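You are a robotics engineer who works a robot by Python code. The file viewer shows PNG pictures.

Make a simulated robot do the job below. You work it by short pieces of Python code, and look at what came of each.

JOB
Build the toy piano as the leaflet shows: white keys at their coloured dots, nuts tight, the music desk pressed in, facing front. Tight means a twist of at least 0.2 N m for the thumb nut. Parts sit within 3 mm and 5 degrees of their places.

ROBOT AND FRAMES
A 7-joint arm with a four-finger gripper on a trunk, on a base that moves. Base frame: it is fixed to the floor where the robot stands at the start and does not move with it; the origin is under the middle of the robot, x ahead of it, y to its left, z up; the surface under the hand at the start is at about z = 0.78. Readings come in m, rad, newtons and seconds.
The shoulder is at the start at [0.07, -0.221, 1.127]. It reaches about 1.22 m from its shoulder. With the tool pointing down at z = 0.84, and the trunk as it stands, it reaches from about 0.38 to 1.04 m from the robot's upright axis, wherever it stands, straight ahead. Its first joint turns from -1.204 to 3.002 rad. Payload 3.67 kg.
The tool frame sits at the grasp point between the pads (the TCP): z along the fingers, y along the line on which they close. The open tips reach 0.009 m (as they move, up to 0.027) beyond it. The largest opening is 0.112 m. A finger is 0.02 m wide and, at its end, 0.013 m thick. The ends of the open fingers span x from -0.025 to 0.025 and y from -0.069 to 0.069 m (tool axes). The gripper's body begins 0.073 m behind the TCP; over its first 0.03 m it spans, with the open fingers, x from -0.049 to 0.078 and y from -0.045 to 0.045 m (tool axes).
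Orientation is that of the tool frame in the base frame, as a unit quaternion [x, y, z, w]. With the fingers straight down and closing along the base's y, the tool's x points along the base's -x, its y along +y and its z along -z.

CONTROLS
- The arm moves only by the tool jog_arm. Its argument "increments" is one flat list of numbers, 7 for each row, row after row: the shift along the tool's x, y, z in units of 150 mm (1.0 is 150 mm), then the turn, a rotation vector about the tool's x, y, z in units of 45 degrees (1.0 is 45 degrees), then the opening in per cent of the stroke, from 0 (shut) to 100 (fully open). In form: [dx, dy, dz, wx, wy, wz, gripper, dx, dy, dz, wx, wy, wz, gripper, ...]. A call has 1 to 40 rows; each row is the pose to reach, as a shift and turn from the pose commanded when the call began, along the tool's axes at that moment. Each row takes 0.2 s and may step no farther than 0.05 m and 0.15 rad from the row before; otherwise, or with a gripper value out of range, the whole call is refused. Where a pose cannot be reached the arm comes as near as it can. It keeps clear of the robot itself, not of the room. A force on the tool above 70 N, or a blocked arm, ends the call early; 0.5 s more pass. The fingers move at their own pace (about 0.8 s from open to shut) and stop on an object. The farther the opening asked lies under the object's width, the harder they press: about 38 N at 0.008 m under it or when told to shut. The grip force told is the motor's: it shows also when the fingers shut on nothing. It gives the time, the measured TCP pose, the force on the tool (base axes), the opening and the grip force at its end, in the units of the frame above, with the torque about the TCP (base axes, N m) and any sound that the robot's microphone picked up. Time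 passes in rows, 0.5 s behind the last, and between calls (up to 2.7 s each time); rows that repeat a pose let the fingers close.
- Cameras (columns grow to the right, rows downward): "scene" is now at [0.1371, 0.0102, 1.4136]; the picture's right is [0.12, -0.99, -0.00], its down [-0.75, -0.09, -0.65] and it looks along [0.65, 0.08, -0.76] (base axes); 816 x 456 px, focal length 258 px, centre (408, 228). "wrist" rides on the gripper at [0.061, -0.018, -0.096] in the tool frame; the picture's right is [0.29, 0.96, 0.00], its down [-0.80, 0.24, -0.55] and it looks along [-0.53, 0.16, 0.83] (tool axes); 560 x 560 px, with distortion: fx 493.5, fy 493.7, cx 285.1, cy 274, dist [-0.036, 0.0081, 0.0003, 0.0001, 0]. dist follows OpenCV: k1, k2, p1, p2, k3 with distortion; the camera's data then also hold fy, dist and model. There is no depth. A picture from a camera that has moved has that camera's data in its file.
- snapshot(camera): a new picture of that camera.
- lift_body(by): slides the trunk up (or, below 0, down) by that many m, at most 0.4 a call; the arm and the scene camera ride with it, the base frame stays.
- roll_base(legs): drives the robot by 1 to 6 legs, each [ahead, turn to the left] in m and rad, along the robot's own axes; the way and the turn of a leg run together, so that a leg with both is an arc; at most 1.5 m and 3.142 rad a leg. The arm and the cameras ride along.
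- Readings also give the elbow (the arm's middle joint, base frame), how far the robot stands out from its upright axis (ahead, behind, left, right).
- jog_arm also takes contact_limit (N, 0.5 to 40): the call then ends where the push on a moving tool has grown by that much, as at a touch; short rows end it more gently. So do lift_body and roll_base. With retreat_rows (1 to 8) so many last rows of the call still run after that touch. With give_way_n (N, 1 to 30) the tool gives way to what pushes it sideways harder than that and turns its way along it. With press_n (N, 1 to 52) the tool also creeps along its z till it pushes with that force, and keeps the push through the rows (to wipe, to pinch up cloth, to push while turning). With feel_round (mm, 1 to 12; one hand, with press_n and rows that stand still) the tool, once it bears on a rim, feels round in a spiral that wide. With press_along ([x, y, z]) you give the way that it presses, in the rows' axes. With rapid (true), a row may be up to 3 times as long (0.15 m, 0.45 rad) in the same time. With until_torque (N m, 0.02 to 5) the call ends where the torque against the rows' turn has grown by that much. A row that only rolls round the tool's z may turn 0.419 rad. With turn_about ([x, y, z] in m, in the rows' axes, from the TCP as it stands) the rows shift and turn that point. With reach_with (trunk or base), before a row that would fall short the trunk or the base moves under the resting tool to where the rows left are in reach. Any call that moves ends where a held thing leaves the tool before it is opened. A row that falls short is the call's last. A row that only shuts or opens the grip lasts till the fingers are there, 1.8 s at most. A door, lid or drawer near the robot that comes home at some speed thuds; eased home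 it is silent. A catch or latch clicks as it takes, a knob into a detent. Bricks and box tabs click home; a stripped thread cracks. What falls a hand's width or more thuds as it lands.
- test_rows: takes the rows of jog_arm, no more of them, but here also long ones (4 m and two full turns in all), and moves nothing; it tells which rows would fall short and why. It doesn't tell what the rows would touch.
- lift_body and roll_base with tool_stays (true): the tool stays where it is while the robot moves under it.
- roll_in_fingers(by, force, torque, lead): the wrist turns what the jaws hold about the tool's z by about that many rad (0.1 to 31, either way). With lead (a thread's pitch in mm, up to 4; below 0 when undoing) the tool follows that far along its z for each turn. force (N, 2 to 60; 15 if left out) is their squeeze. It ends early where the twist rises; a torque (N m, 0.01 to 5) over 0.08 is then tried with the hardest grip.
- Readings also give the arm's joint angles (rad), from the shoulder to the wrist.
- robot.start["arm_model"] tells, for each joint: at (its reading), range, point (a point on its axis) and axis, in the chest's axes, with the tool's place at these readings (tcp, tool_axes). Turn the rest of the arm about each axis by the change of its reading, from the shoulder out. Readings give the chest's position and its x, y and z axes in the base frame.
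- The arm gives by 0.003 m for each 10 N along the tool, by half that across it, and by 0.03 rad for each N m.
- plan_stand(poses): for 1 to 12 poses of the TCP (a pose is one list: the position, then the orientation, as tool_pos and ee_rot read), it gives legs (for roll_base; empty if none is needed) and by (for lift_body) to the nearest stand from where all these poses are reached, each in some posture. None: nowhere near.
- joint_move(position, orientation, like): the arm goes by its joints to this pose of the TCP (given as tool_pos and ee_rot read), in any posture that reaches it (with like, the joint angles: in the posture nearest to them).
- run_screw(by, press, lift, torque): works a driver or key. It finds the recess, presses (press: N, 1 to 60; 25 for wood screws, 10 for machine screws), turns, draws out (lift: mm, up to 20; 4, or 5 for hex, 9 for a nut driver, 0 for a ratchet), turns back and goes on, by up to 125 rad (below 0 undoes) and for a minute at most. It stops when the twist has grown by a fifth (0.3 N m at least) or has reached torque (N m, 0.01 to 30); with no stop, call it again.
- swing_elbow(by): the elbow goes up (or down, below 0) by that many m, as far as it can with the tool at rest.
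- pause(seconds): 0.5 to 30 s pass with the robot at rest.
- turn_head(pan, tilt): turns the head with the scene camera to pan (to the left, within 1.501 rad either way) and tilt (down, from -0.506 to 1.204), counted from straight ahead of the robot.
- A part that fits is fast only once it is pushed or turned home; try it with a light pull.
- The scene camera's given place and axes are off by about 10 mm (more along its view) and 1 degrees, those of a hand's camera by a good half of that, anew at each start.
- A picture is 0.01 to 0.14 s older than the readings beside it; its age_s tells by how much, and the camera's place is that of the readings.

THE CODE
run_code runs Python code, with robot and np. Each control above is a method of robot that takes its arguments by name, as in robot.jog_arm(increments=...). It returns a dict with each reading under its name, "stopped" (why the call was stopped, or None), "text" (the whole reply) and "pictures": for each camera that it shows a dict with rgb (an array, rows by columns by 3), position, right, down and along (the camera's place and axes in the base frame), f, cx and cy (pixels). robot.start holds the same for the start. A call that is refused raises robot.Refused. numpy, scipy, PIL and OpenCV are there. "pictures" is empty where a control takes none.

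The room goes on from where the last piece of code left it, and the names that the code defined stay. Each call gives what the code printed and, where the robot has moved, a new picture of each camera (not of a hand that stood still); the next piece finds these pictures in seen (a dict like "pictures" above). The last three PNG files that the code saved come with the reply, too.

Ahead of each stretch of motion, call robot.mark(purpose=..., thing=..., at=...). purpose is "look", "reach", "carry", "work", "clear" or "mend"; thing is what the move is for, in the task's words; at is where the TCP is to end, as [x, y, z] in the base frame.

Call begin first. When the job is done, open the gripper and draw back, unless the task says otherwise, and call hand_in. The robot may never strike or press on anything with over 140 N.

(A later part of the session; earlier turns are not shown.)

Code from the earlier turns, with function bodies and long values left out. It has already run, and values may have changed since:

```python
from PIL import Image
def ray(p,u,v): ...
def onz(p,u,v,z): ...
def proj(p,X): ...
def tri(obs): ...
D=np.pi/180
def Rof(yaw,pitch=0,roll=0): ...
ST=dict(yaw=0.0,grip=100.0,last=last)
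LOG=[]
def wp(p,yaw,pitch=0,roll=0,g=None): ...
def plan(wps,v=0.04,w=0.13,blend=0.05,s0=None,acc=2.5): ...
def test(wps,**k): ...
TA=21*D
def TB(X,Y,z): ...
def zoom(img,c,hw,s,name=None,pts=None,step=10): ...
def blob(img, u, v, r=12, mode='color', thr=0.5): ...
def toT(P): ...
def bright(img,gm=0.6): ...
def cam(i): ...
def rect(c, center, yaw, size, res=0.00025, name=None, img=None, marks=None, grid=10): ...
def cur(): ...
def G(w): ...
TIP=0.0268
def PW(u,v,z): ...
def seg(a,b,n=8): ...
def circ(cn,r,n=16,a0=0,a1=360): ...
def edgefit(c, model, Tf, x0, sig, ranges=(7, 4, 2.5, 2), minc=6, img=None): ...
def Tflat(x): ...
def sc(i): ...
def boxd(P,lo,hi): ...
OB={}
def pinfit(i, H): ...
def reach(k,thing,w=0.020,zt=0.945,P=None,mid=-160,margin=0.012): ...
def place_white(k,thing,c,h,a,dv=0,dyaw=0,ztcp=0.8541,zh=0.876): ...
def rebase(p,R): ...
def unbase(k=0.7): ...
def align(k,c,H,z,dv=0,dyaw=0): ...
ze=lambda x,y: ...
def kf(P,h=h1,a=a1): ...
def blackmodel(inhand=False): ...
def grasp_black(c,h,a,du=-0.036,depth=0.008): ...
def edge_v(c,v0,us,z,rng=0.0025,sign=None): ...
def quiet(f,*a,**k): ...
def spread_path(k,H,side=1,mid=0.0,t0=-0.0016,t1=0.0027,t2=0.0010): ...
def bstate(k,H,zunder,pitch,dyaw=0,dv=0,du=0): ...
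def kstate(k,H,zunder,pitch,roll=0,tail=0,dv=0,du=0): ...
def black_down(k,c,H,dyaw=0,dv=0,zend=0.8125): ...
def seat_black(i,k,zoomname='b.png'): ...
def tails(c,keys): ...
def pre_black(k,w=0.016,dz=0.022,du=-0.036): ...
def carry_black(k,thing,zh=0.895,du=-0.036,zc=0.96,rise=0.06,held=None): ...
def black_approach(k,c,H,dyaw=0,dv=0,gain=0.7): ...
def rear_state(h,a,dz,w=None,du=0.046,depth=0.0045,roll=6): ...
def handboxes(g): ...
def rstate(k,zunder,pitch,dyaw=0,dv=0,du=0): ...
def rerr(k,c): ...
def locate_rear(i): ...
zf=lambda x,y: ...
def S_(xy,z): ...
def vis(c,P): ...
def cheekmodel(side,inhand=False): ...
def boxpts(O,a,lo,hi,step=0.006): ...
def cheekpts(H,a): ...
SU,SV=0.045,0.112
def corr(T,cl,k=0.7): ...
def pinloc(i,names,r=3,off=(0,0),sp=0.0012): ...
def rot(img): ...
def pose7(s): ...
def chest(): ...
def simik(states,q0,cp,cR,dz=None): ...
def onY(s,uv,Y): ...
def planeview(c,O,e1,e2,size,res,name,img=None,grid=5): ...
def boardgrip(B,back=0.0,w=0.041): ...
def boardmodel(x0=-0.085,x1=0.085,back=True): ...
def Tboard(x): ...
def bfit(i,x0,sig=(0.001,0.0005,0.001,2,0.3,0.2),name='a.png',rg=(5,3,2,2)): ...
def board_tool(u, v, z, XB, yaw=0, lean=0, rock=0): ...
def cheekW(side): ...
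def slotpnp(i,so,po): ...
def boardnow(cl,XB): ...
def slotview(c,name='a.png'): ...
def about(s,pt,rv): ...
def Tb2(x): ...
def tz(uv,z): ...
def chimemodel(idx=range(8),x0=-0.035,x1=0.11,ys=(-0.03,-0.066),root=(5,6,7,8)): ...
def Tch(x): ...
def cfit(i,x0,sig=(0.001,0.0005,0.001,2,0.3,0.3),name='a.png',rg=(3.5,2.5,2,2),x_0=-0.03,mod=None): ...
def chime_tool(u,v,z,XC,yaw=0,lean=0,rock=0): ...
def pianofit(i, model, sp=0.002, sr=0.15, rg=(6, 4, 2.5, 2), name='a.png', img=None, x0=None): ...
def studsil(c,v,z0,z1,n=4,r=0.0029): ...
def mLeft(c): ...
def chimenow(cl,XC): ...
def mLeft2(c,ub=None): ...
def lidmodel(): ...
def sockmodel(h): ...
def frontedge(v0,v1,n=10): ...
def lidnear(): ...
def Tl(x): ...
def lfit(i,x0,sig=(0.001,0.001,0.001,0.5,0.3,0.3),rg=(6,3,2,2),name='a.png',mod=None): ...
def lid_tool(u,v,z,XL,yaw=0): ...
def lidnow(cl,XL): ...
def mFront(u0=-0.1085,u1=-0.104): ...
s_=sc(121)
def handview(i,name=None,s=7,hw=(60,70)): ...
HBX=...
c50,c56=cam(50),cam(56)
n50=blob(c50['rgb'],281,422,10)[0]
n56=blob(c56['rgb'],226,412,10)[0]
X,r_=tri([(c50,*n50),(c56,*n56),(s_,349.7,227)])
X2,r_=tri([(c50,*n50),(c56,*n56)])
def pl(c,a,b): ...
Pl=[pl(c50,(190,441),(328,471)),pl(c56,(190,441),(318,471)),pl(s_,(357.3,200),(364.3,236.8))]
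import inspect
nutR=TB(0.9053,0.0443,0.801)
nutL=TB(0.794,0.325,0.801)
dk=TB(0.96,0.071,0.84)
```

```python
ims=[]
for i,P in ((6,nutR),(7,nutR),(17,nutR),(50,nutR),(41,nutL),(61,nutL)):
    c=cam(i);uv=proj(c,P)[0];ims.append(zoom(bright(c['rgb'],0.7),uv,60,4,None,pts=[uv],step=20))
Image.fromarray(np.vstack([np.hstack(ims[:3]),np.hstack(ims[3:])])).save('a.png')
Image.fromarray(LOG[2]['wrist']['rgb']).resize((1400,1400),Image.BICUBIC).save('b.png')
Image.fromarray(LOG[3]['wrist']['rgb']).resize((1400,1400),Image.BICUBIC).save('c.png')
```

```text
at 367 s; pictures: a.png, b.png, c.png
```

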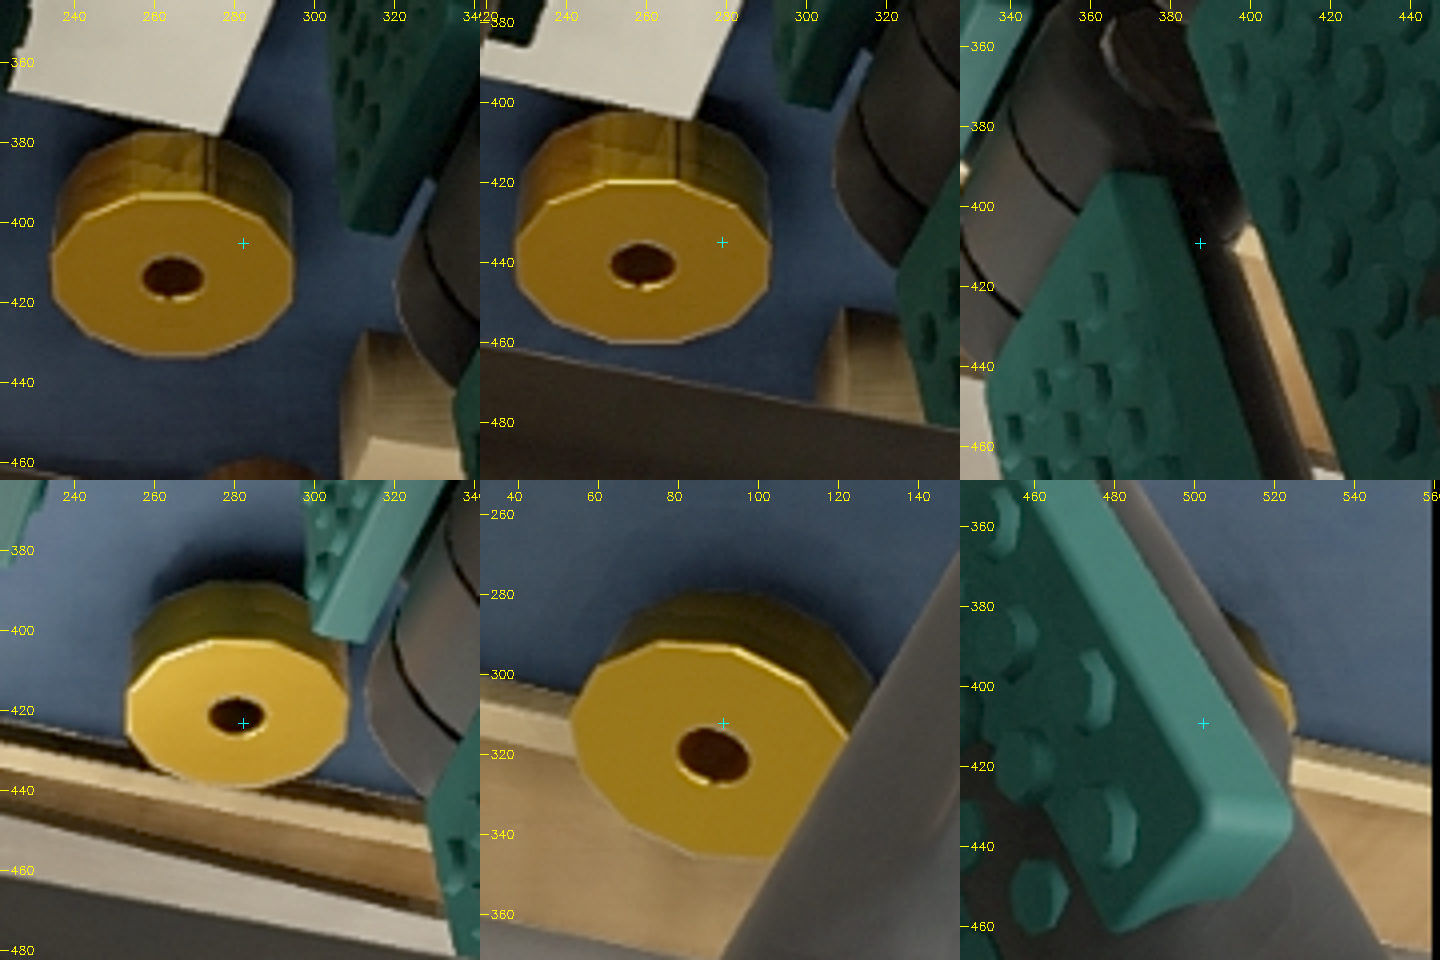

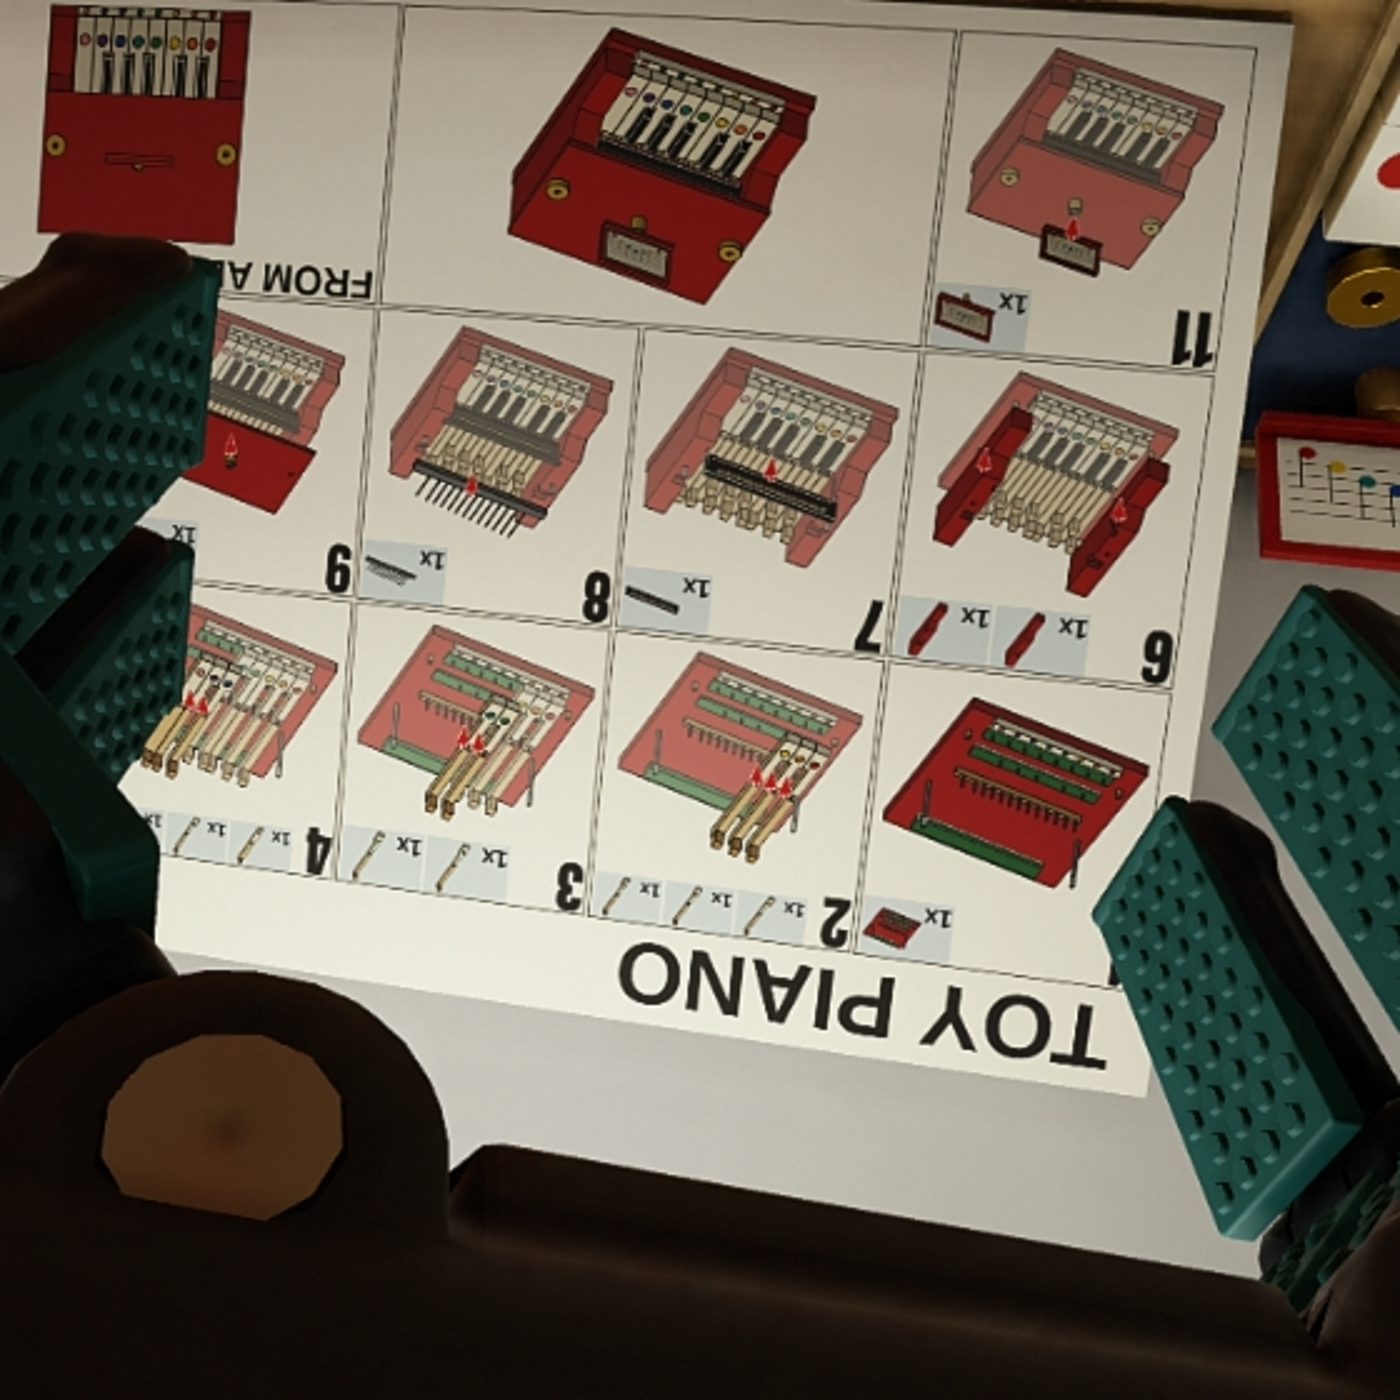

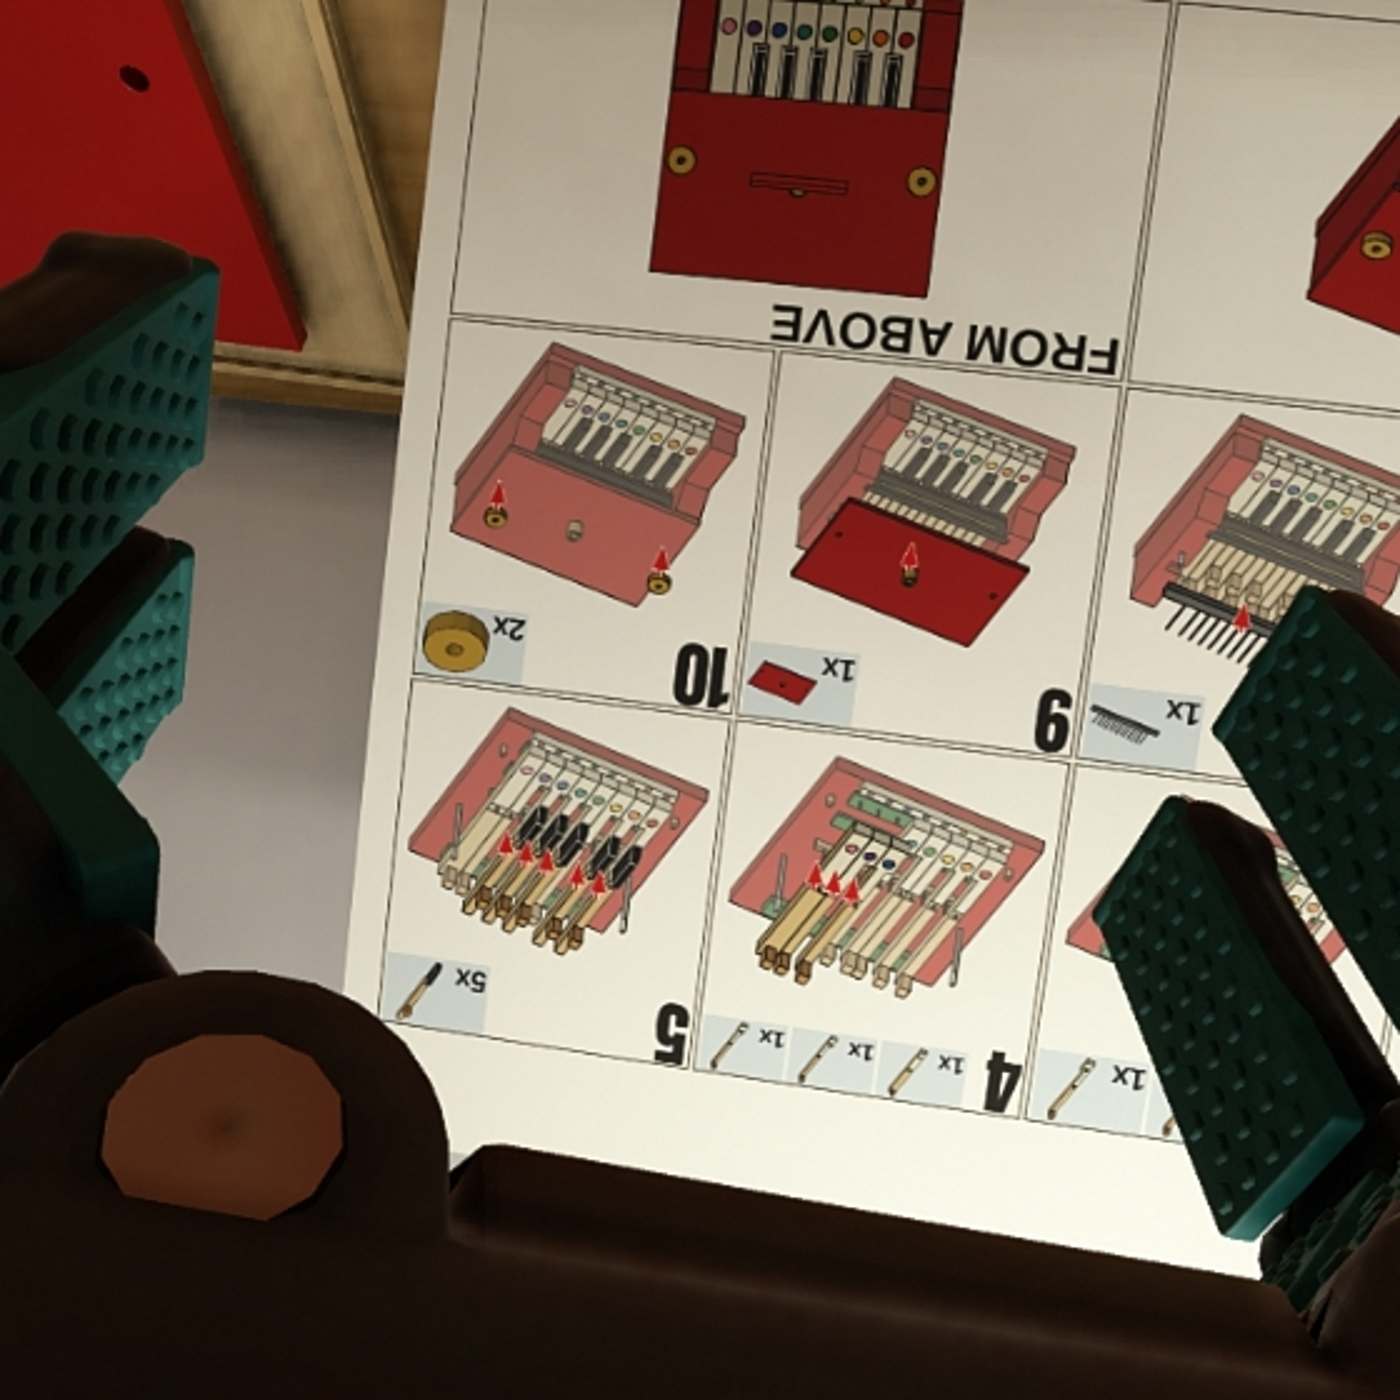

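```python
def realboxes(w):
    return [((-0.025,-w/2-0.013,0.0),(0.025,w/2+0.013,TIP)),((-0.025,-w/2-0.022,-0.035),(0.025,w/2+0.022,0.0)),((-0.026,-0.043,-0.073),(0.026,0.043,-0.035)),((-0.029,-0.045,-0.145),(0.029,0.045,-0.073)),((-0.049,-0.02,-0.125),(-0.029,0.02,-0.092)),((0.029,-0.04,-0.135),(0.088,-0.003,-0.095)),((-0.045,-0.045,-0.27),(0.045,0.045,-0.145))]
def rclear(s,w,names=None):
    o={}
    for n,P in OB.items():
        if names and n not in names: continue
        Q=(P-s[:3])@Rof(*s[3:6]);Q=Q[np.abs(Q).max(1)<0.4]
        if len(Q):
            d=[boxd(Q,lo,hi).min() for lo,hi in realboxes(w)];o[n]=(round(min(d)*1000,1),int(np.argmin(d)))
    return o
for n in('leaflet','desk','wallL','wallB'):
    T=toT(OB[n]);print(n,T.min(0).round(3),T.max(0).round(3))
T=toT(OB['leaflet']);print(T[T[:,1]>T[:,1].max()-0.012][::3].round(3))
for yaw in range(-240,121,10):
    print(yaw,'R',rclear(wp(np.r_[nutR[:2],0.8185],yaw),0.034,('leaflet','desk','wallB')),' L',rclear(wp(np.r_[nutL[:2],0.8215],yaw),0.034,('wallL',)))
print(toT(PW(SU,SV,0.88)),toT(PW(SU,-SV,0.88)))
```

```text
leaflet [ 0.831 -0.435  0.783] [1.002 0.    1.048]
desk [0.952 0.024 0.8  ] [0.966 0.118 0.87 ]
wallL [0.3   0.375 0.78 ] [1.02 0.39 1.3 ]
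wallB [ 1.029 -0.85   0.78 ] [1.05 0.39 1.3 ]
[[ 0.852 -0.     0.783]
 [ 0.868 -0.     0.81 ]
 [ 0.883 -0.     0.838]
 [ 0.899  0.     0.865]
 [ 0.914  0.     0.893]
 [ 0.93  -0.     0.92 ]
 [ 0.945 -0.     0.947]
 [ 0.961  0.     0.975]
 [ 0.976  0.     1.002]
 [ 0.992 -0.     1.03 ]
 [ 0.852 -0.01   0.783]
 [ 0.867 -0.01   0.81 ]
 [ 0.883 -0.01   0.838]
 [ 0.898 -0.01   0.865]
 [ 0.914 -0.01   0.893]
 [ 0.929 -0.01   0.92 ]
 [ 0.945 -0.01   0.947]
 [ 0.96  -0.01   0.975]
 [ 0.976 -0.01   1.002]
 [ 0.991 -0.01   1.03 ]]
-240 R {'leaflet': (np.float64(-15.7), 5), 'wallB': (np.float64(77.6), 5), 'desk': (np.float64(5.8), 1)}  L {'wallL': (np.float64(9.7), 4)}
-230 R {'leaflet': (np.float64(-15.2), 5), 'wallB': (np.float64(64.3), 5), 'desk': (np.float64(3.9), 1)}  L {'wallL': (np.float64(4.7), 6)}
-220 R {'leaflet': (np.float64(-6.0), 5), 'wallB': (np.float64(52.9), 5), 'desk': (np.float64(3.8), 2)}  L {'wallL': (np.float64(0.6), 6)}
-210 R {'leaflet': (np.float64(-0.1), 5), 'wallB': (np.float64(43.8), 5), 'desk': (np.float64(3.6), 1)}  L {'wallL': (np.float64(-2.0), 6)}
-200 R {'leaflet': (np.float64(-2.0), 2), 'wallB': (np.float64(37.5), 5), 'desk': (np.float64(4.4), 1)}  L {'wallL': (np.float64(-1.1), 6)}
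-190 R {'leaflet': (np.float64(-4.2), 2), 'wallB': (np.float64(34.1), 5), 'desk': (np.float64(6.4), 1)}  L {'wallL': (np.float64(1.3), 6)}
-180 R {'leaflet': (np.float64(-2.9), 2), 'wallB': (np.float64(33.0), 5), 'desk': (np.float64(10.2), 1)}  L {'wallL': (np.float64(4.5), 6)}
-170 R {'leaflet': (np.float64(-4.2), 3), 'wallB': (np.float64(35.3), 5), 'desk': (np.float64(15.1), 1)}  L {'wallL': (np.float64(7.8), 6)}
-160 R {'leaflet': (np.float64(-1.1), 3), 'wallB': (np.float64(40.4), 5), 'desk': (np.float64(21.2), 0)}  L {'wallL': (np.float64(13.7), 6)}
-150 R {'leaflet': (np.float64(-1.1), 2), 'wallB': (np.float64(42.9), 5), 'desk': (np.float64(17.9), 0)}  L {'wallL': (np.float64(8.7), 5)}
-140 R {'leaflet': (np.float64(-3.3), 2), 'wallB': (np.float64(46.8), 5), 'desk': (np.float64(13.0), 1)}  L {'wallL': (np.float64(-3.6), 5)}
-130 R {'leaflet': (np.float64(-3.1), 2), 'wallB': (np.float64(53.3), 5), 'desk': (np.float64(7.1), 1)}  L {'wallL': (np.float64(-10.0), 5)}
-120 R {'leaflet': (np.float64(-1.8), 3), 'wallB': (np.float64(62.1), 5), 'desk': (np.float64(4.5), 1)}  L {'wallL': (np.float64(-15.1), 5)}
-110 R {'leaflet': (np.float64(-4.7), 3), 'wallB': (np.float64(66.0), 6), 'desk': (np.float64(3.8), 1)}  L {'wallL': (np.float64(-14.2), 5)}
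-100 R {'leaflet': (np.float64(-1.4), 3), 'wallB': (np.float64(67.6), 6), 'desk': (np.float64(3.5), 2)}  L {'wallL': (np.float64(-14.3), 5)}
-90 R {'leaflet': (np.float64(1.8), 3), 'wallB': (np.float64(71.2), 6), 'desk': (np.float64(3.7), 1)}  L {'wallL': (np.float64(-13.0), 5)}
-80 R {'leaflet': (np.float64(7.2), 4), 'wallB': (np.float64(76.3), 6), 'desk': (np.float64(5.4), 1)}  L {'wallL': (np.float64(-14.2), 5)}
-70 R {'leaflet': (np.float64(-0.1), 4), 'wallB': (np.float64(83.0), 6), 'desk': (np.float64(8.1), 1)}  L {'wallL': (np.float64(-15.1), 5)}
-60 R {'leaflet': (np.float64(-1.4), 4), 'wallB': (np.float64(78.9), 6), 'desk': (np.float64(5.8), 1)}  L {'wallL': (np.float64(-15.1), 5)}
-50 R {'leaflet': (np.float64(-0.4), 4), 'wallB': (np.float64(72.9), 6), 'desk': (np.float64(3.9), 1)}  L {'wallL': (np.float64(-15.1), 5)}
-40 R {'leaflet': (np.float64(-0.4), 4), 'wallB': (np.float64(68.7), 6), 'desk': (np.float64(3.8), 2)}  L {'wallL': (np.float64(-9.8), 5)}
-30 R {'leaflet': (np.float64(-0.4), 4), 'wallB': (np.float64(66.4), 6), 'desk': (np.float64(3.6), 1)}  L {'wallL': (np.float64(-2.3), 5)}
-20 R {'leaflet': (np.float64(-2.0), 2), 'wallB': (np.float64(66.0), 6), 'desk': (np.float64(4.4), 1)}  L {'wallL': (np.float64(-1.1), 6)}
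-10 R {'leaflet': (np.float64(-4.2), 2), 'wallB': (np.float64(67.6), 6), 'desk': (np.float64(6.4), 1)}  L {'wallL': (np.float64(1.3), 6)}
0 R {'leaflet': (np.float64(-2.9), 2), 'wallB': (np.float64(71.2), 6), 'desk': (np.float64(10.2), 1)}  L {'wallL': (np.float64(4.5), 6)}
10 R {'leaflet': (np.float64(-4.2), 3), 'wallB': (np.float64(76.3), 6), 'desk': (np.float64(15.1), 1)}  L {'wallL': (np.float64(7.8), 6)}
20 R {'leaflet': (np.float64(-1.1), 3), 'wallB': (np.float64(79.9), 4), 'desk': (np.float64(21.2), 0)}  L {'wallL': (np.float64(13.7), 6)}
30 R {'leaflet': (np.float64(-1.1), 2), 'wallB': (np.float64(78.4), 4), 'desk': (np.float64(17.9), 0)}  L {'wallL': (np.float64(10.4), 6)}
40 R {'leaflet': (np.float64(-3.3), 2), 'wallB': (np.float64(72.9), 6), 'desk': (np.float64(13.0), 1)}  L {'wallL': (np.float64(4.7), 6)}
50 R {'leaflet': (np.float64(-3.1), 2), 'wallB': (np.float64(68.7), 6), 'desk': (np.float64(7.1), 1)}  L {'wallL': (np.float64(0.6), 6)}
60 R {'leaflet': (np.float64(-1.8), 3), 'wallB': (np.float64(66.4), 6), 'desk': (np.float64(4.5), 1)}  L {'wallL': (np.float64(-2.0), 6)}
70 R {'leaflet': (np.float64(-4.7), 3), 'wallB': (np.float64(66.0), 6), 'desk': (np.float64(3.8), 1)}  L {'wallL': (np.float64(-1.1), 6)}
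80 R {'leaflet': (np.float64(-1.4), 3), 'wallB': (np.float64(67.6), 6), 'desk': (np.float64(3.5), 2)}  L {'wallL': (np.float64(1.3), 6)}
90 R {'leaflet': (np.float64(-1.5), 5), 'wallB': (np.float64(71.2), 6), 'desk': (np.float64(3.7), 1)}  L {'wallL': (np.float64(4.5), 6)}
100 R {'leaflet': (np.float64(-6.6), 5), 'wallB': (np.float64(76.3), 6), 'desk': (np.float64(5.4), 1)}  L {'wallL': (np.float64(7.8), 6)}
110 R {'leaflet': (np.float64(-10.7), 5), 'wallB': (np.float64(83.0), 6), 'desk': (np.float64(8.1), 1)}  L {'wallL': (np.float64(10.6), 4)}
120 R {'leaflet': (np.float64(-15.7), 5), 'wallB': (np.float64(77.6), 5), 'desk': (np.float64(5.8), 1)}  L {'wallL': (np.float64(9.7), 4)}
[ 0.6678 -0.1344  0.88  ] [ 0.6998 -0.3561  0.88  ]
at 367 s; pictures: none, as the robot has not moved
```

```python
def leafedge(z,Y=-0.005): return TB(0.854+(z-0.785)*np.tan(30*D)-0.001,Y,z)
E=np.array([leafedge(z) for z in np.linspace(0.79,1.04,14)])
ims=[]
for i in (24,36,50,56,66,71,73,99,103):
    c=cam(i);ims.append(zoom(bright(c['rgb'],0.7),(280,280),280,1,None,pts=list(proj(c,E))+list(proj(c,nutR)),step=100))
Image.fromarray(np.vstack([np.hstack(ims[k:k+3]) for k in(0,3,6)])).save('a.png')
c=sc(121);zoom(c['rgb'],(365,205),(45,55),12,'b.png',pts=list(proj(c,E))+list(proj(c,nutR)))
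```

```text
at 367 s; pictures: a.png, b.png
```

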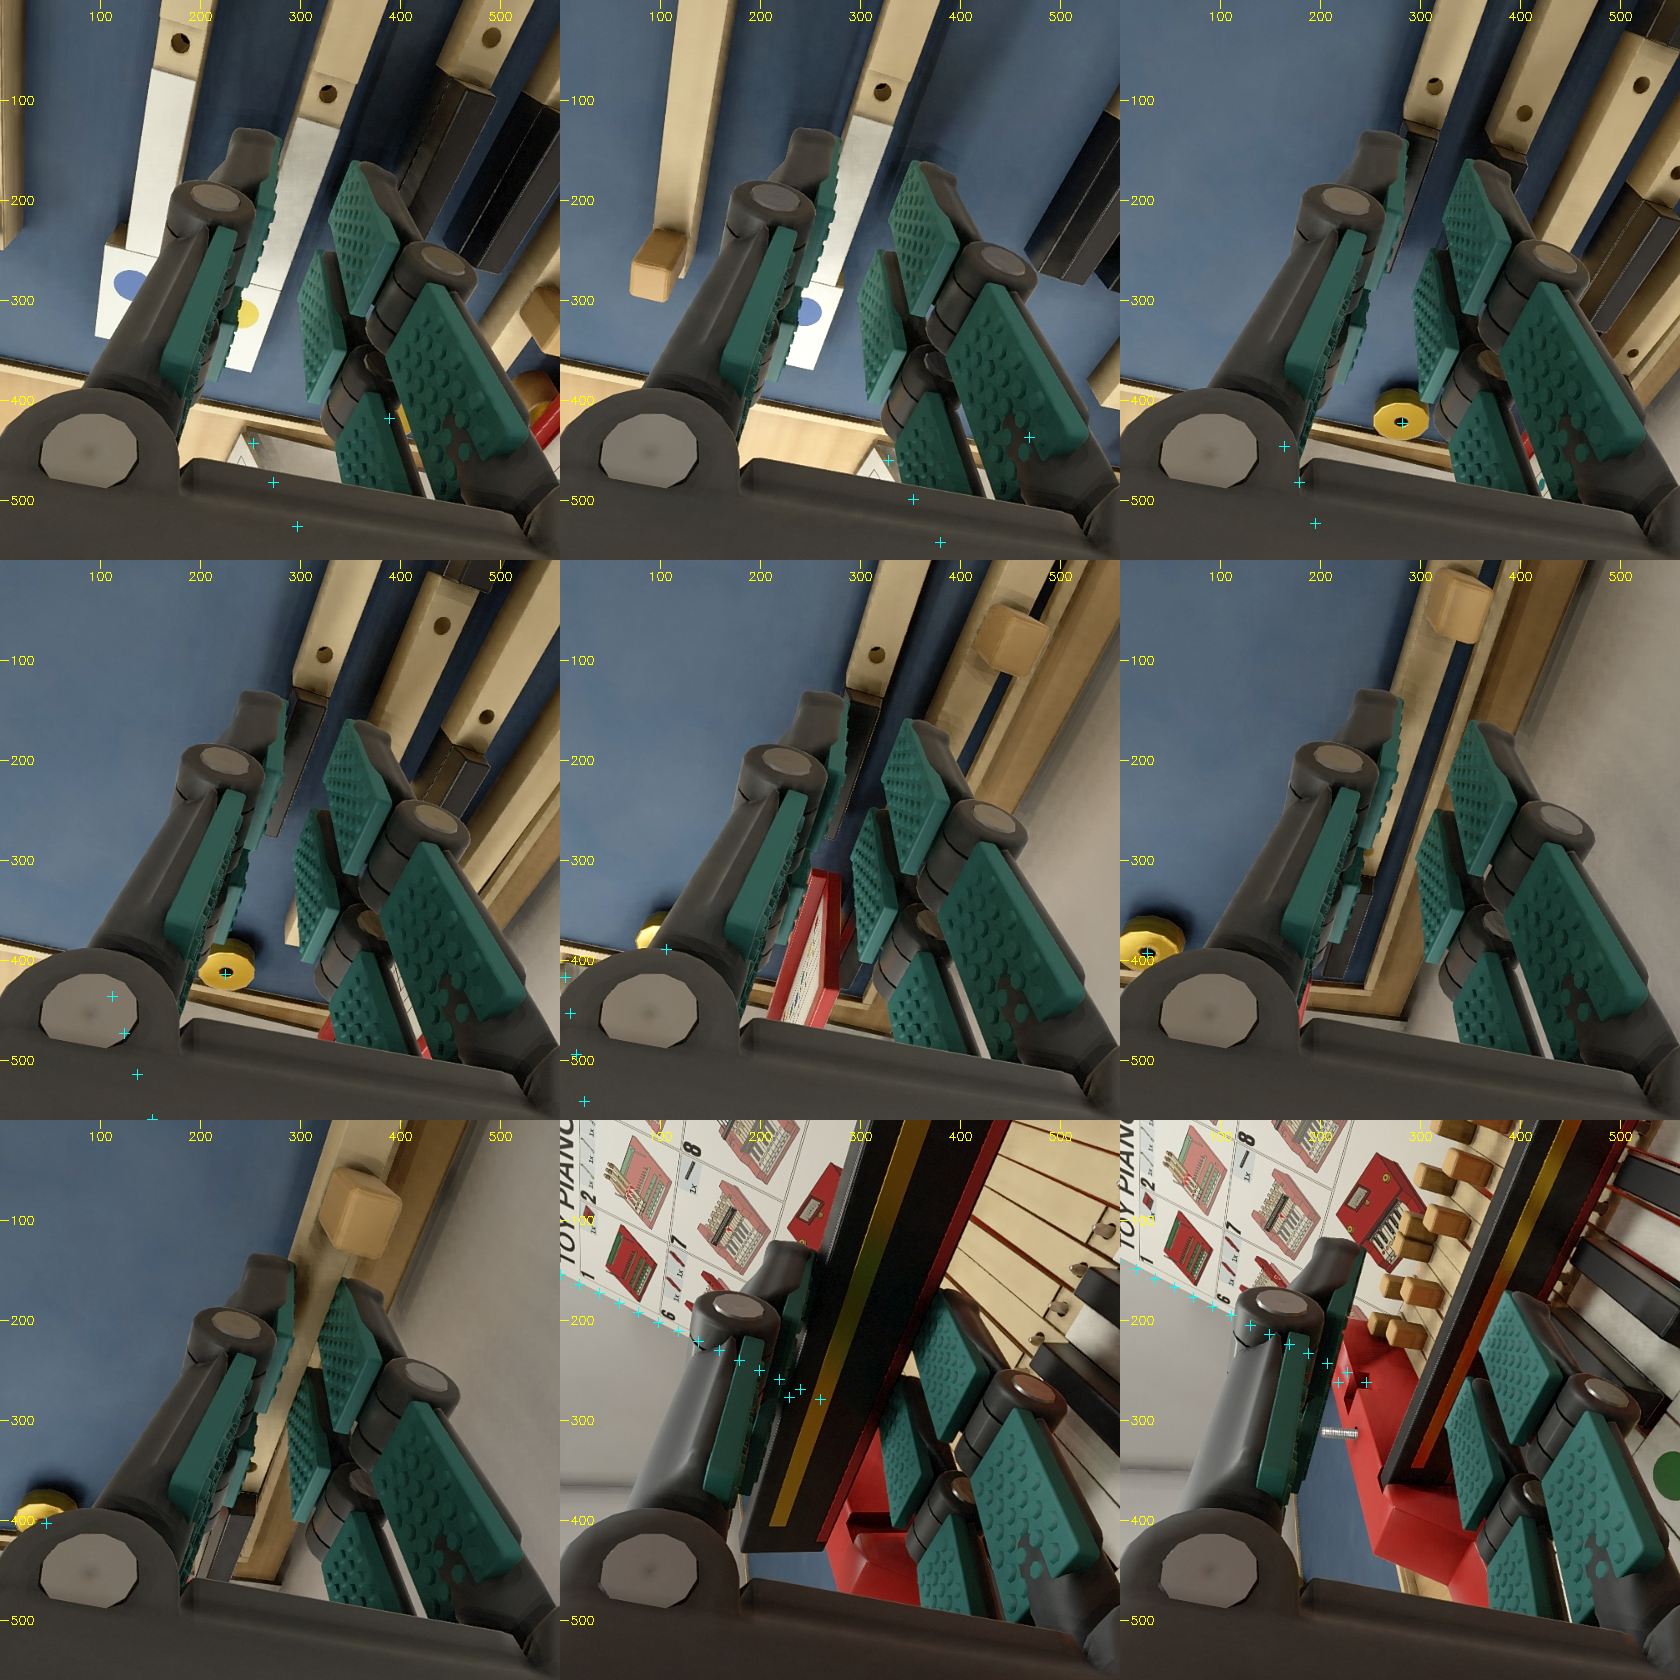

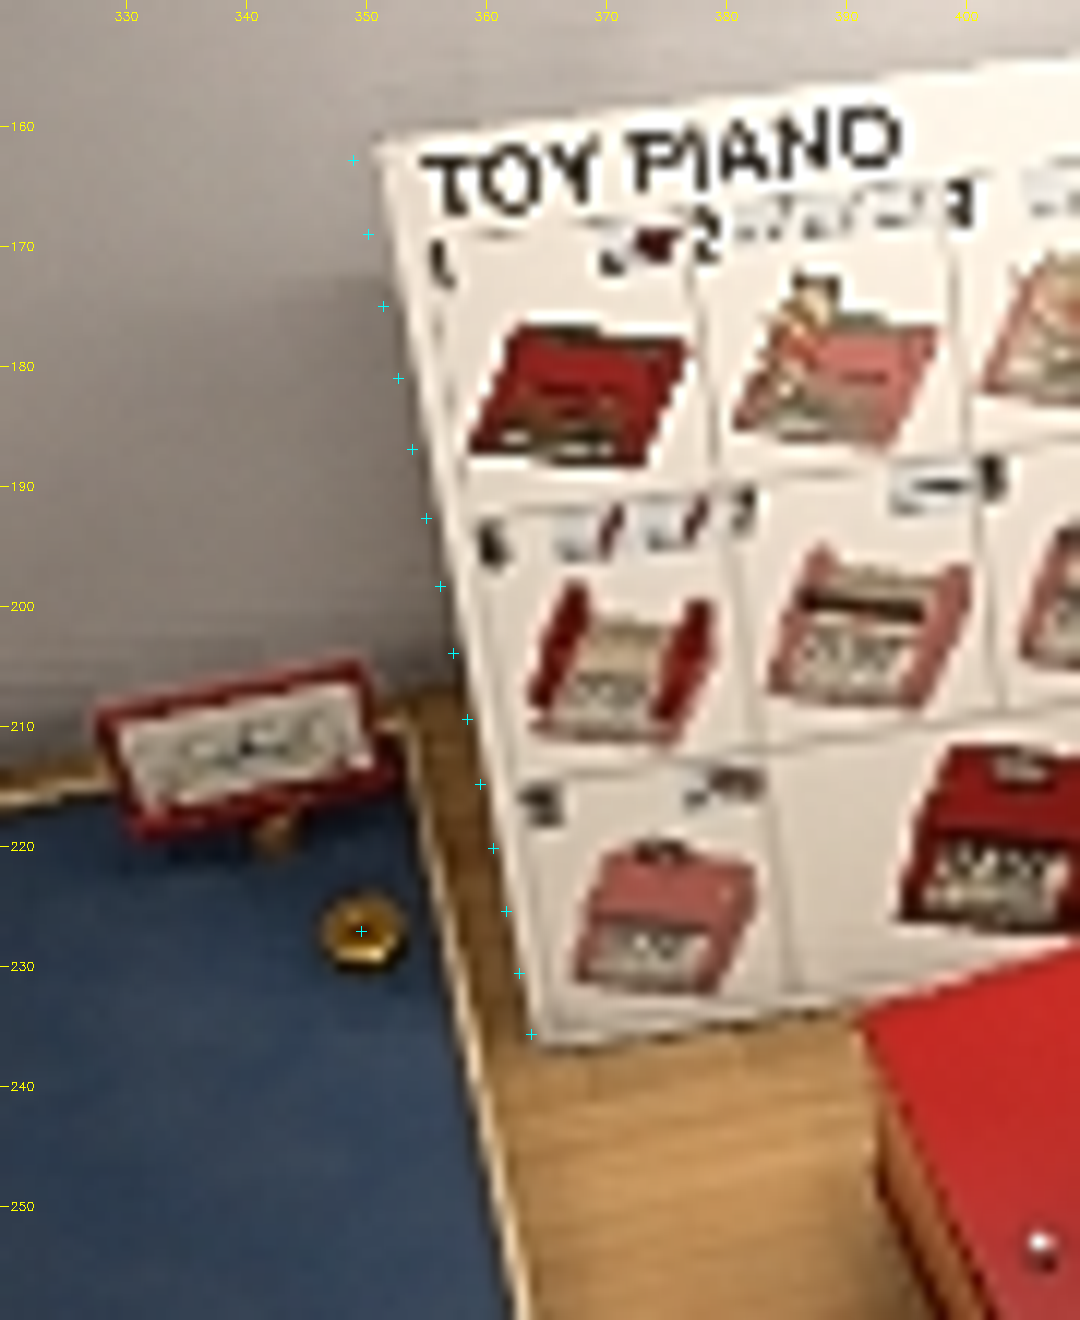

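```python
def nuttop(Rr=0.013,z=0.0,n=3):
    V=[np.array([Rr*np.cos(k*30*D),Rr*np.sin(k*30*D),z]) for k in range(13)]
    return sum([seg(a+(b-a)*0.25,a+(b-a)*0.75,n) for a,b in zip(V[:-1],V[1:])],[])
res={}
for i,P0 in ((6,None),(7,None),(8,None),(50,nutR),(56,nutR),(71,nutR),(41,nutL)):
    c=cam(i);img=c['rgb'].astype(int)
    if P0 is None: P0=onz(cam(6),264.5,413.5,0.800)
    if i==41: P0=onz(c,89,320,0.800)
    best=None
    for a0 in (0,10,20):
        x,inf=edgefit(c,nuttop()+circ([0,0,0],0.003,10),Tflat,np.r_[P0[:2],0.800,a0],[0.004,0.004,0.006,15],ranges=(7,4,2.5,2))
        if best is None or inf['med']<best[1]['med']: best=(x,inf)
    x,inf=best;res[i]=(x,inf);print(i,toT(x[:3]).round(4),x[3]%30,inf['n'],inf['med'],inf['bad'],inf['sd'][:3]*1000)
ims=[]
for i in res:
    c=cam(i);x,inf=res[i];R_,t_=Tflat(x)
    pts=list(inf['uv'][::3])
    d=c['position']-t_;ang=np.arctan2(d[1],d[0]);k=np.round((ang-x[3]*D)/(30*D)-0.5)+0.5;nn=np.array([np.cos(x[3]*D+k*30*D),np.sin(x[3]*D+k*30*D),0])
    pts+=list(proj(c,[t_+nn*0.01256-[0,0,h] for h in(0.008,0.010,0.012)]))
    ims.append(zoom(bright(c['rgb'],0.6),proj(c,t_)[0]-[0,8],45,5,None,pts=pts,step=20))
ims.append(ims[-1]*0)
Image.fromarray(np.vstack([np.hstack(ims[:4]),np.hstack(ims[4:8])])).save('a.png')
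```

```text
6 [0.9045 0.0364 0.8084] 22.42130622272156 46 0.17474945377668866 0 [0.376  0.2675 0.3865]
7 [0.9044 0.0358 0.8064] 22.545104898238513 46 0.16150021635830272 0 [0.3749 0.2692 0.3469]
8 [0.9129 0.0383 0.8001] 21.302369480445545 15 0.18169674314386453 1 [0.7771 0.5544 0.958 ]
50 [0.9015 0.0532 0.808 ] 21.506903400282454 46 0.13281735984506982 5 [0.3459 0.4191 0.4618]
56 [0.9038 0.0537 0.8079] 20.629847774426313 44 0.1299311005324258 8 [0.3363 0.5127 0.5288]
71 [0.9069 0.0512 0.8063] 20.9399959118361 28 0.10308592494026966 1 [0.1255 0.8187 0.6969]
41 [0.7937 0.3255 0.8046] 19.695383297744804 42 0.2696329727447257 5 [0.0546 0.4419 0.4629]
at 367 s; pictures: a.png
```

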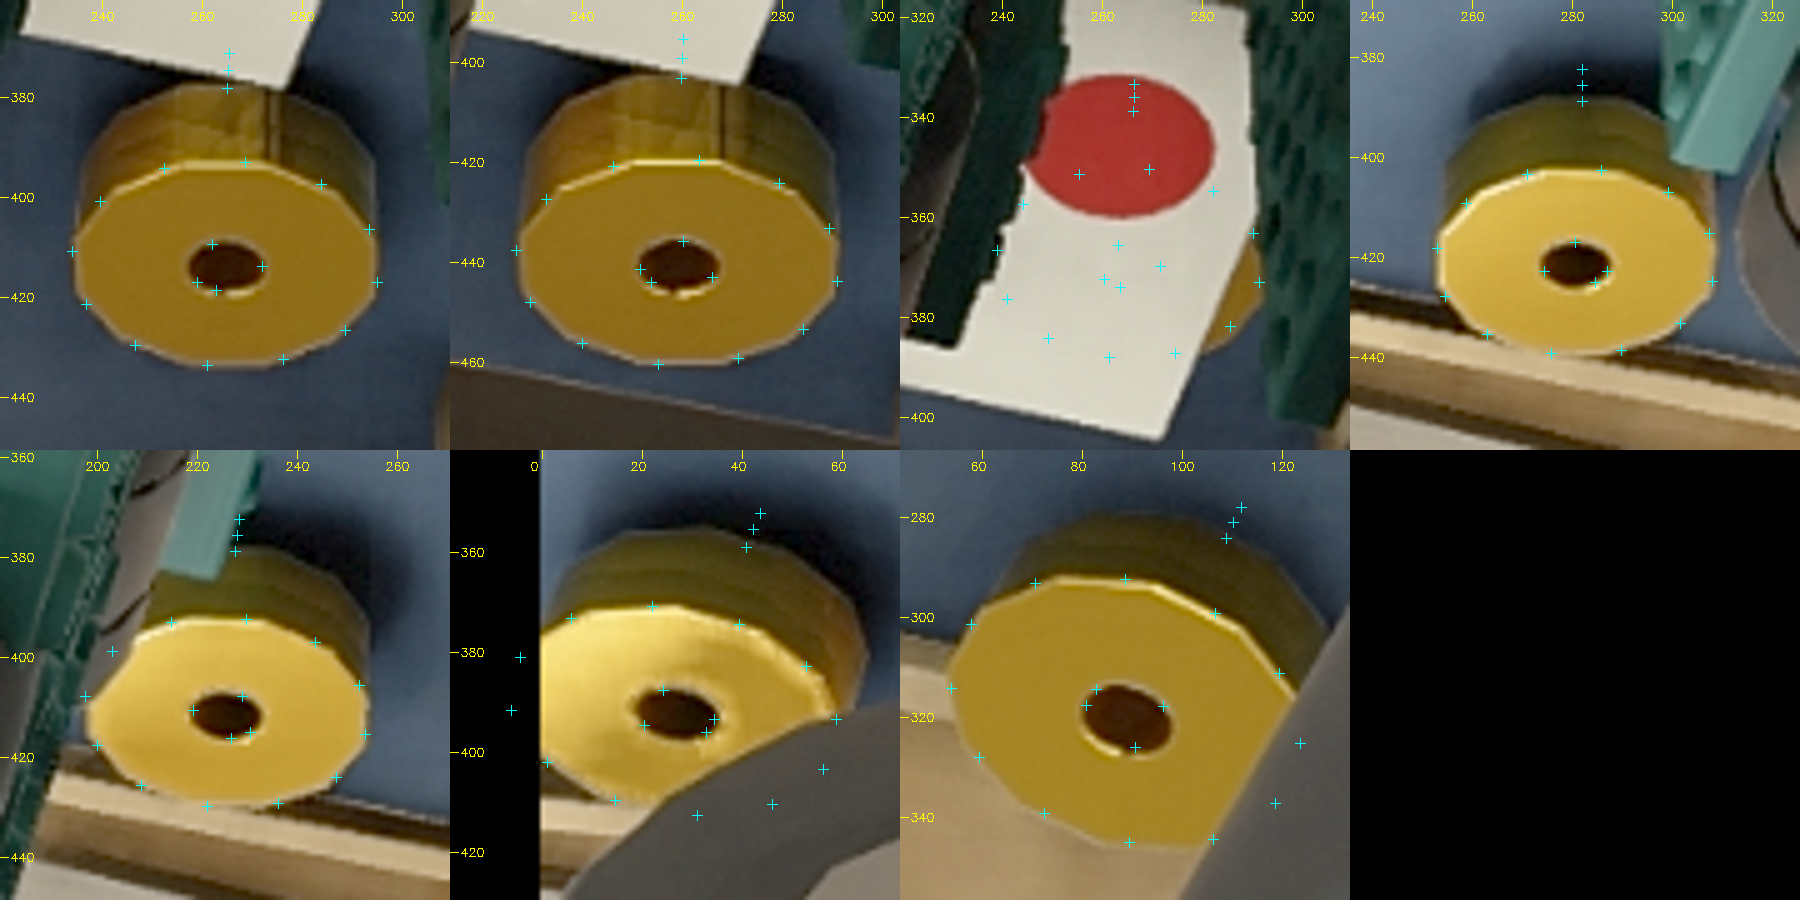

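```python
obs=[(cam(i),*proj(cam(i),res[i][0][:3])[0]) for i in (50,56,71)]
X,e=tri(obs);print(toT(X),e)
for i in (6,7,50,56,71,41):
    c=cam(i);x=res[i][0];o=c['position']
    for H0 in (0.0085,):
        bot=x[:3]-[0,0,H0];k=(o[2]-0.788)/(o[2]-bot[2]);print(i,'scale',round(k,3),'R',round(13*k,2),'H',round(H0*k*1000,2),'top',toT(o+(x[:3]-o)*k).round(4))
# scene views of both nuts
for i in (121,113,103,91,77):
    if 'scene' not in LOG[i]: continue
    c=sc(i);I=c['rgb'].astype(float)
    for nm,P in(('R',nutR),('L',nutL)):
        u,v=proj(c,P)[0];u0,v0=int(round(u)),int(round(v))
        if not(8<u0<800 and 8<v0<445): continue
        pt=I[v0-6:v0+7,u0-6:u0+7];w=np.clip((pt[...,0]-pt[...,2])/(pt.sum(2)+1)-0.3,0,0.1)
        if w.sum()==0: continue
        yy,xx=np.mgrid[-6:7,-6:7];print(i,nm,toT(onz(c,u0+(w*xx).sum()/w.sum(),v0+(w*yy).sum()/w.sum(),0.7935)).round(4),round(w.sum()/0.1))
c=cam(50);rect(c,TB(0.905,0.03,0.793),TA,(0.08,0.08),0.0001,'a.png',img=bright(c['rgb'],0.6),grid=5)
c=cam(41);rect(c,TB(0.794,0.33,0.793),TA,(0.08,0.08),0.0001,'b.png',img=bright(c['rgb'],0.6),grid=5)
```

```text
[0.9051 0.0437 0.7996] [array([0.909 , 0.1903]), array([-1.3055,  0.3857]), array([ 0.4791, -0.6701])]
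6 scale 1.082 R 14.07 H 9.2 top [0.9173 0.0397 0.7972]
7 scale 1.075 R 13.98 H 9.14 top [0.9162 0.0389 0.7971]
50 scale 1.073 R 13.95 H 9.12 top [0.9056 0.0409 0.7971]
56 scale 1.072 R 13.94 H 9.11 top [0.9061 0.0413 0.7971]
71 scale 1.063 R 13.82 H 9.04 top [0.9041 0.0402 0.797 ]
41 scale 1.054 R 13.7 H 8.96 top [0.7954 0.3326 0.797 ]
121 R [0.9065 0.0435 0.7935] 18
121 L [0.7979 0.3312 0.7935] 38
113 R [0.9081 0.0448 0.7935] 14
113 L [0.7989 0.3298 0.7935] 36
103 R [0.9069 0.0452 0.7935] 17
103 L [0.7983 0.331  0.7935] 39
91 R [0.9087 0.0446 0.7935] 25
91 L [0.7965 0.3316 0.7935] 57
77 R [0.908  0.0452 0.7935] 25
77 L [0.7981 0.3313 0.7935] 57
at 367 s; pictures: a.png, b.png
```

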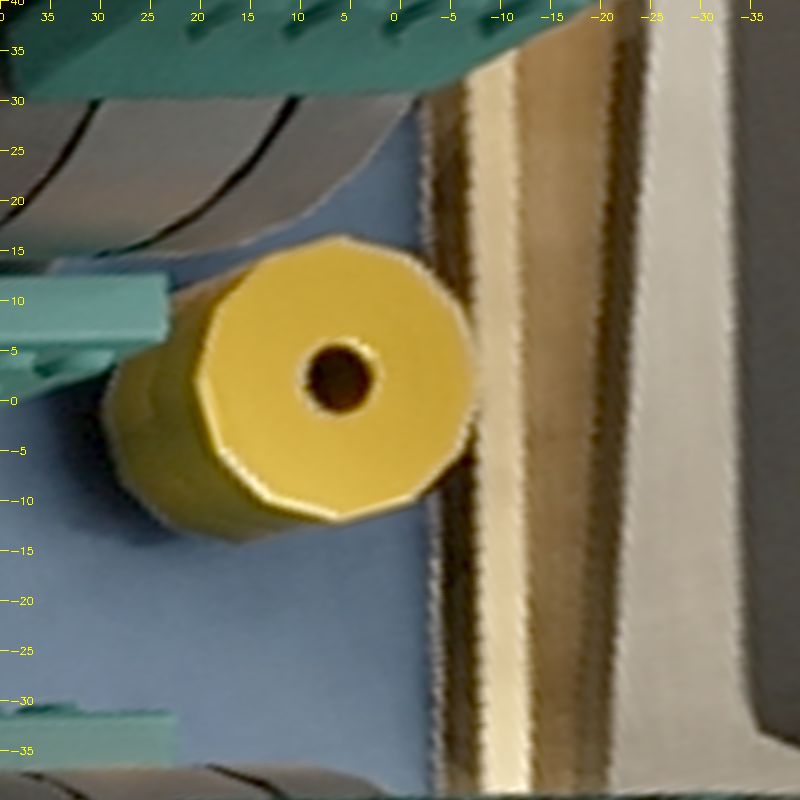

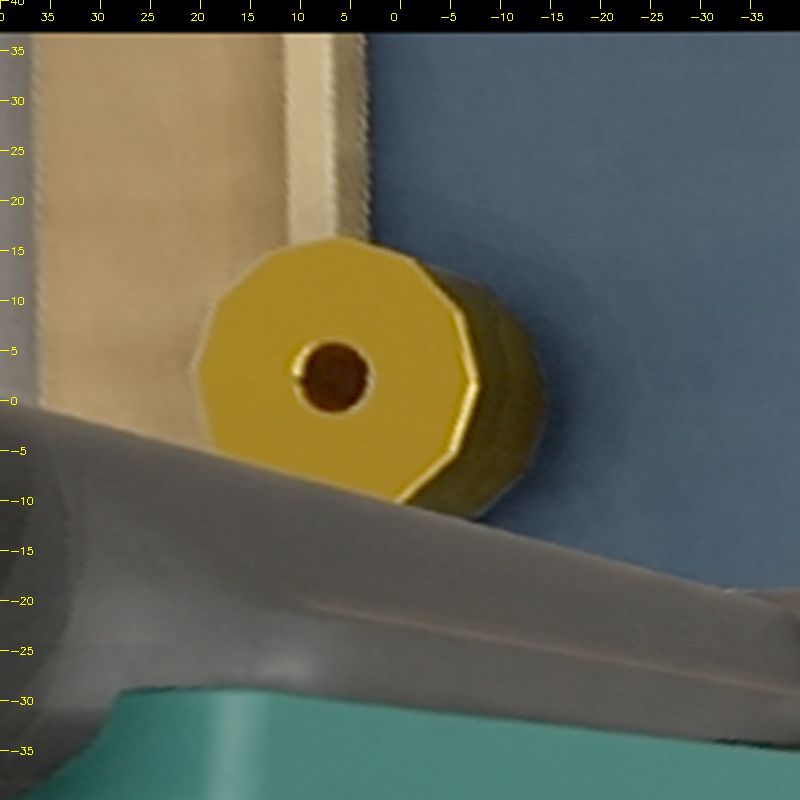

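```python
OB['lid']=np.array([PW(u,v,0.875) for u in np.arange(-0.02,0.125,0.012) for v in np.arange(-0.13,0.131,0.013)]+[PW(0.060+0.009*np.cos(a),0.009*np.sin(a),z) for a in np.arange(0,6.28,0.8) for z in(0.882,0.892)])
OB['leafE']=np.array([leafedge(z,Y) for z in np.arange(0.785,1.05,0.003) for Y in(-0.005,-0.015)])
def rcheck(st,held=None,skip=(),s0=None):
    st=np.vstack([cur() if s0 is None else s0,st]);S=np.vstack([np.linspace(a,b,5)[:-1] for a,b in zip(st[:-1],st[1:])]+[st[-1:]]);out={}
    for n,P in OB.items():
        if n in skip: continue
        m=9
        for s in S:
            Q=(P-s[:3])@Rof(*s[3:6]);Q=Q[np.abs(Q).max(1)<0.4]
            if len(Q):
                for lo,hi in realboxes(s[6]/100*0.1121)+(held or []): m=min(m,boxd(Q,lo,hi).min())
        if m<0.1: out[n]=round(float(m),4)
    return out
W=[wp(TB(0.77,-0.02,0.965),-155),wp(TB(0.86,0.065,0.935),-159,g=G(0.036)),wp(TB(0.9055,0.052,0.872),-159)]
st=plan(W,blend=0.07);print(len(st),rcheck(st));test(W,blend=0.07)
r_=ST['last']
```

```text
13 {'studs': 0.0459, 'hammers': 0.0786, 'leaflet': 0.009, 'wallB': 0.0406, 'desk': 0.0285, 'cheekLp': 0.0619, 'cheekRp': 0.0862, 'board': 0.067, 'chimeP': 0.0578, 'lid': 0.0328, 'leafE': 0.014}
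13 every row is in reach
at 367 s; pictures: scene, wrist
```

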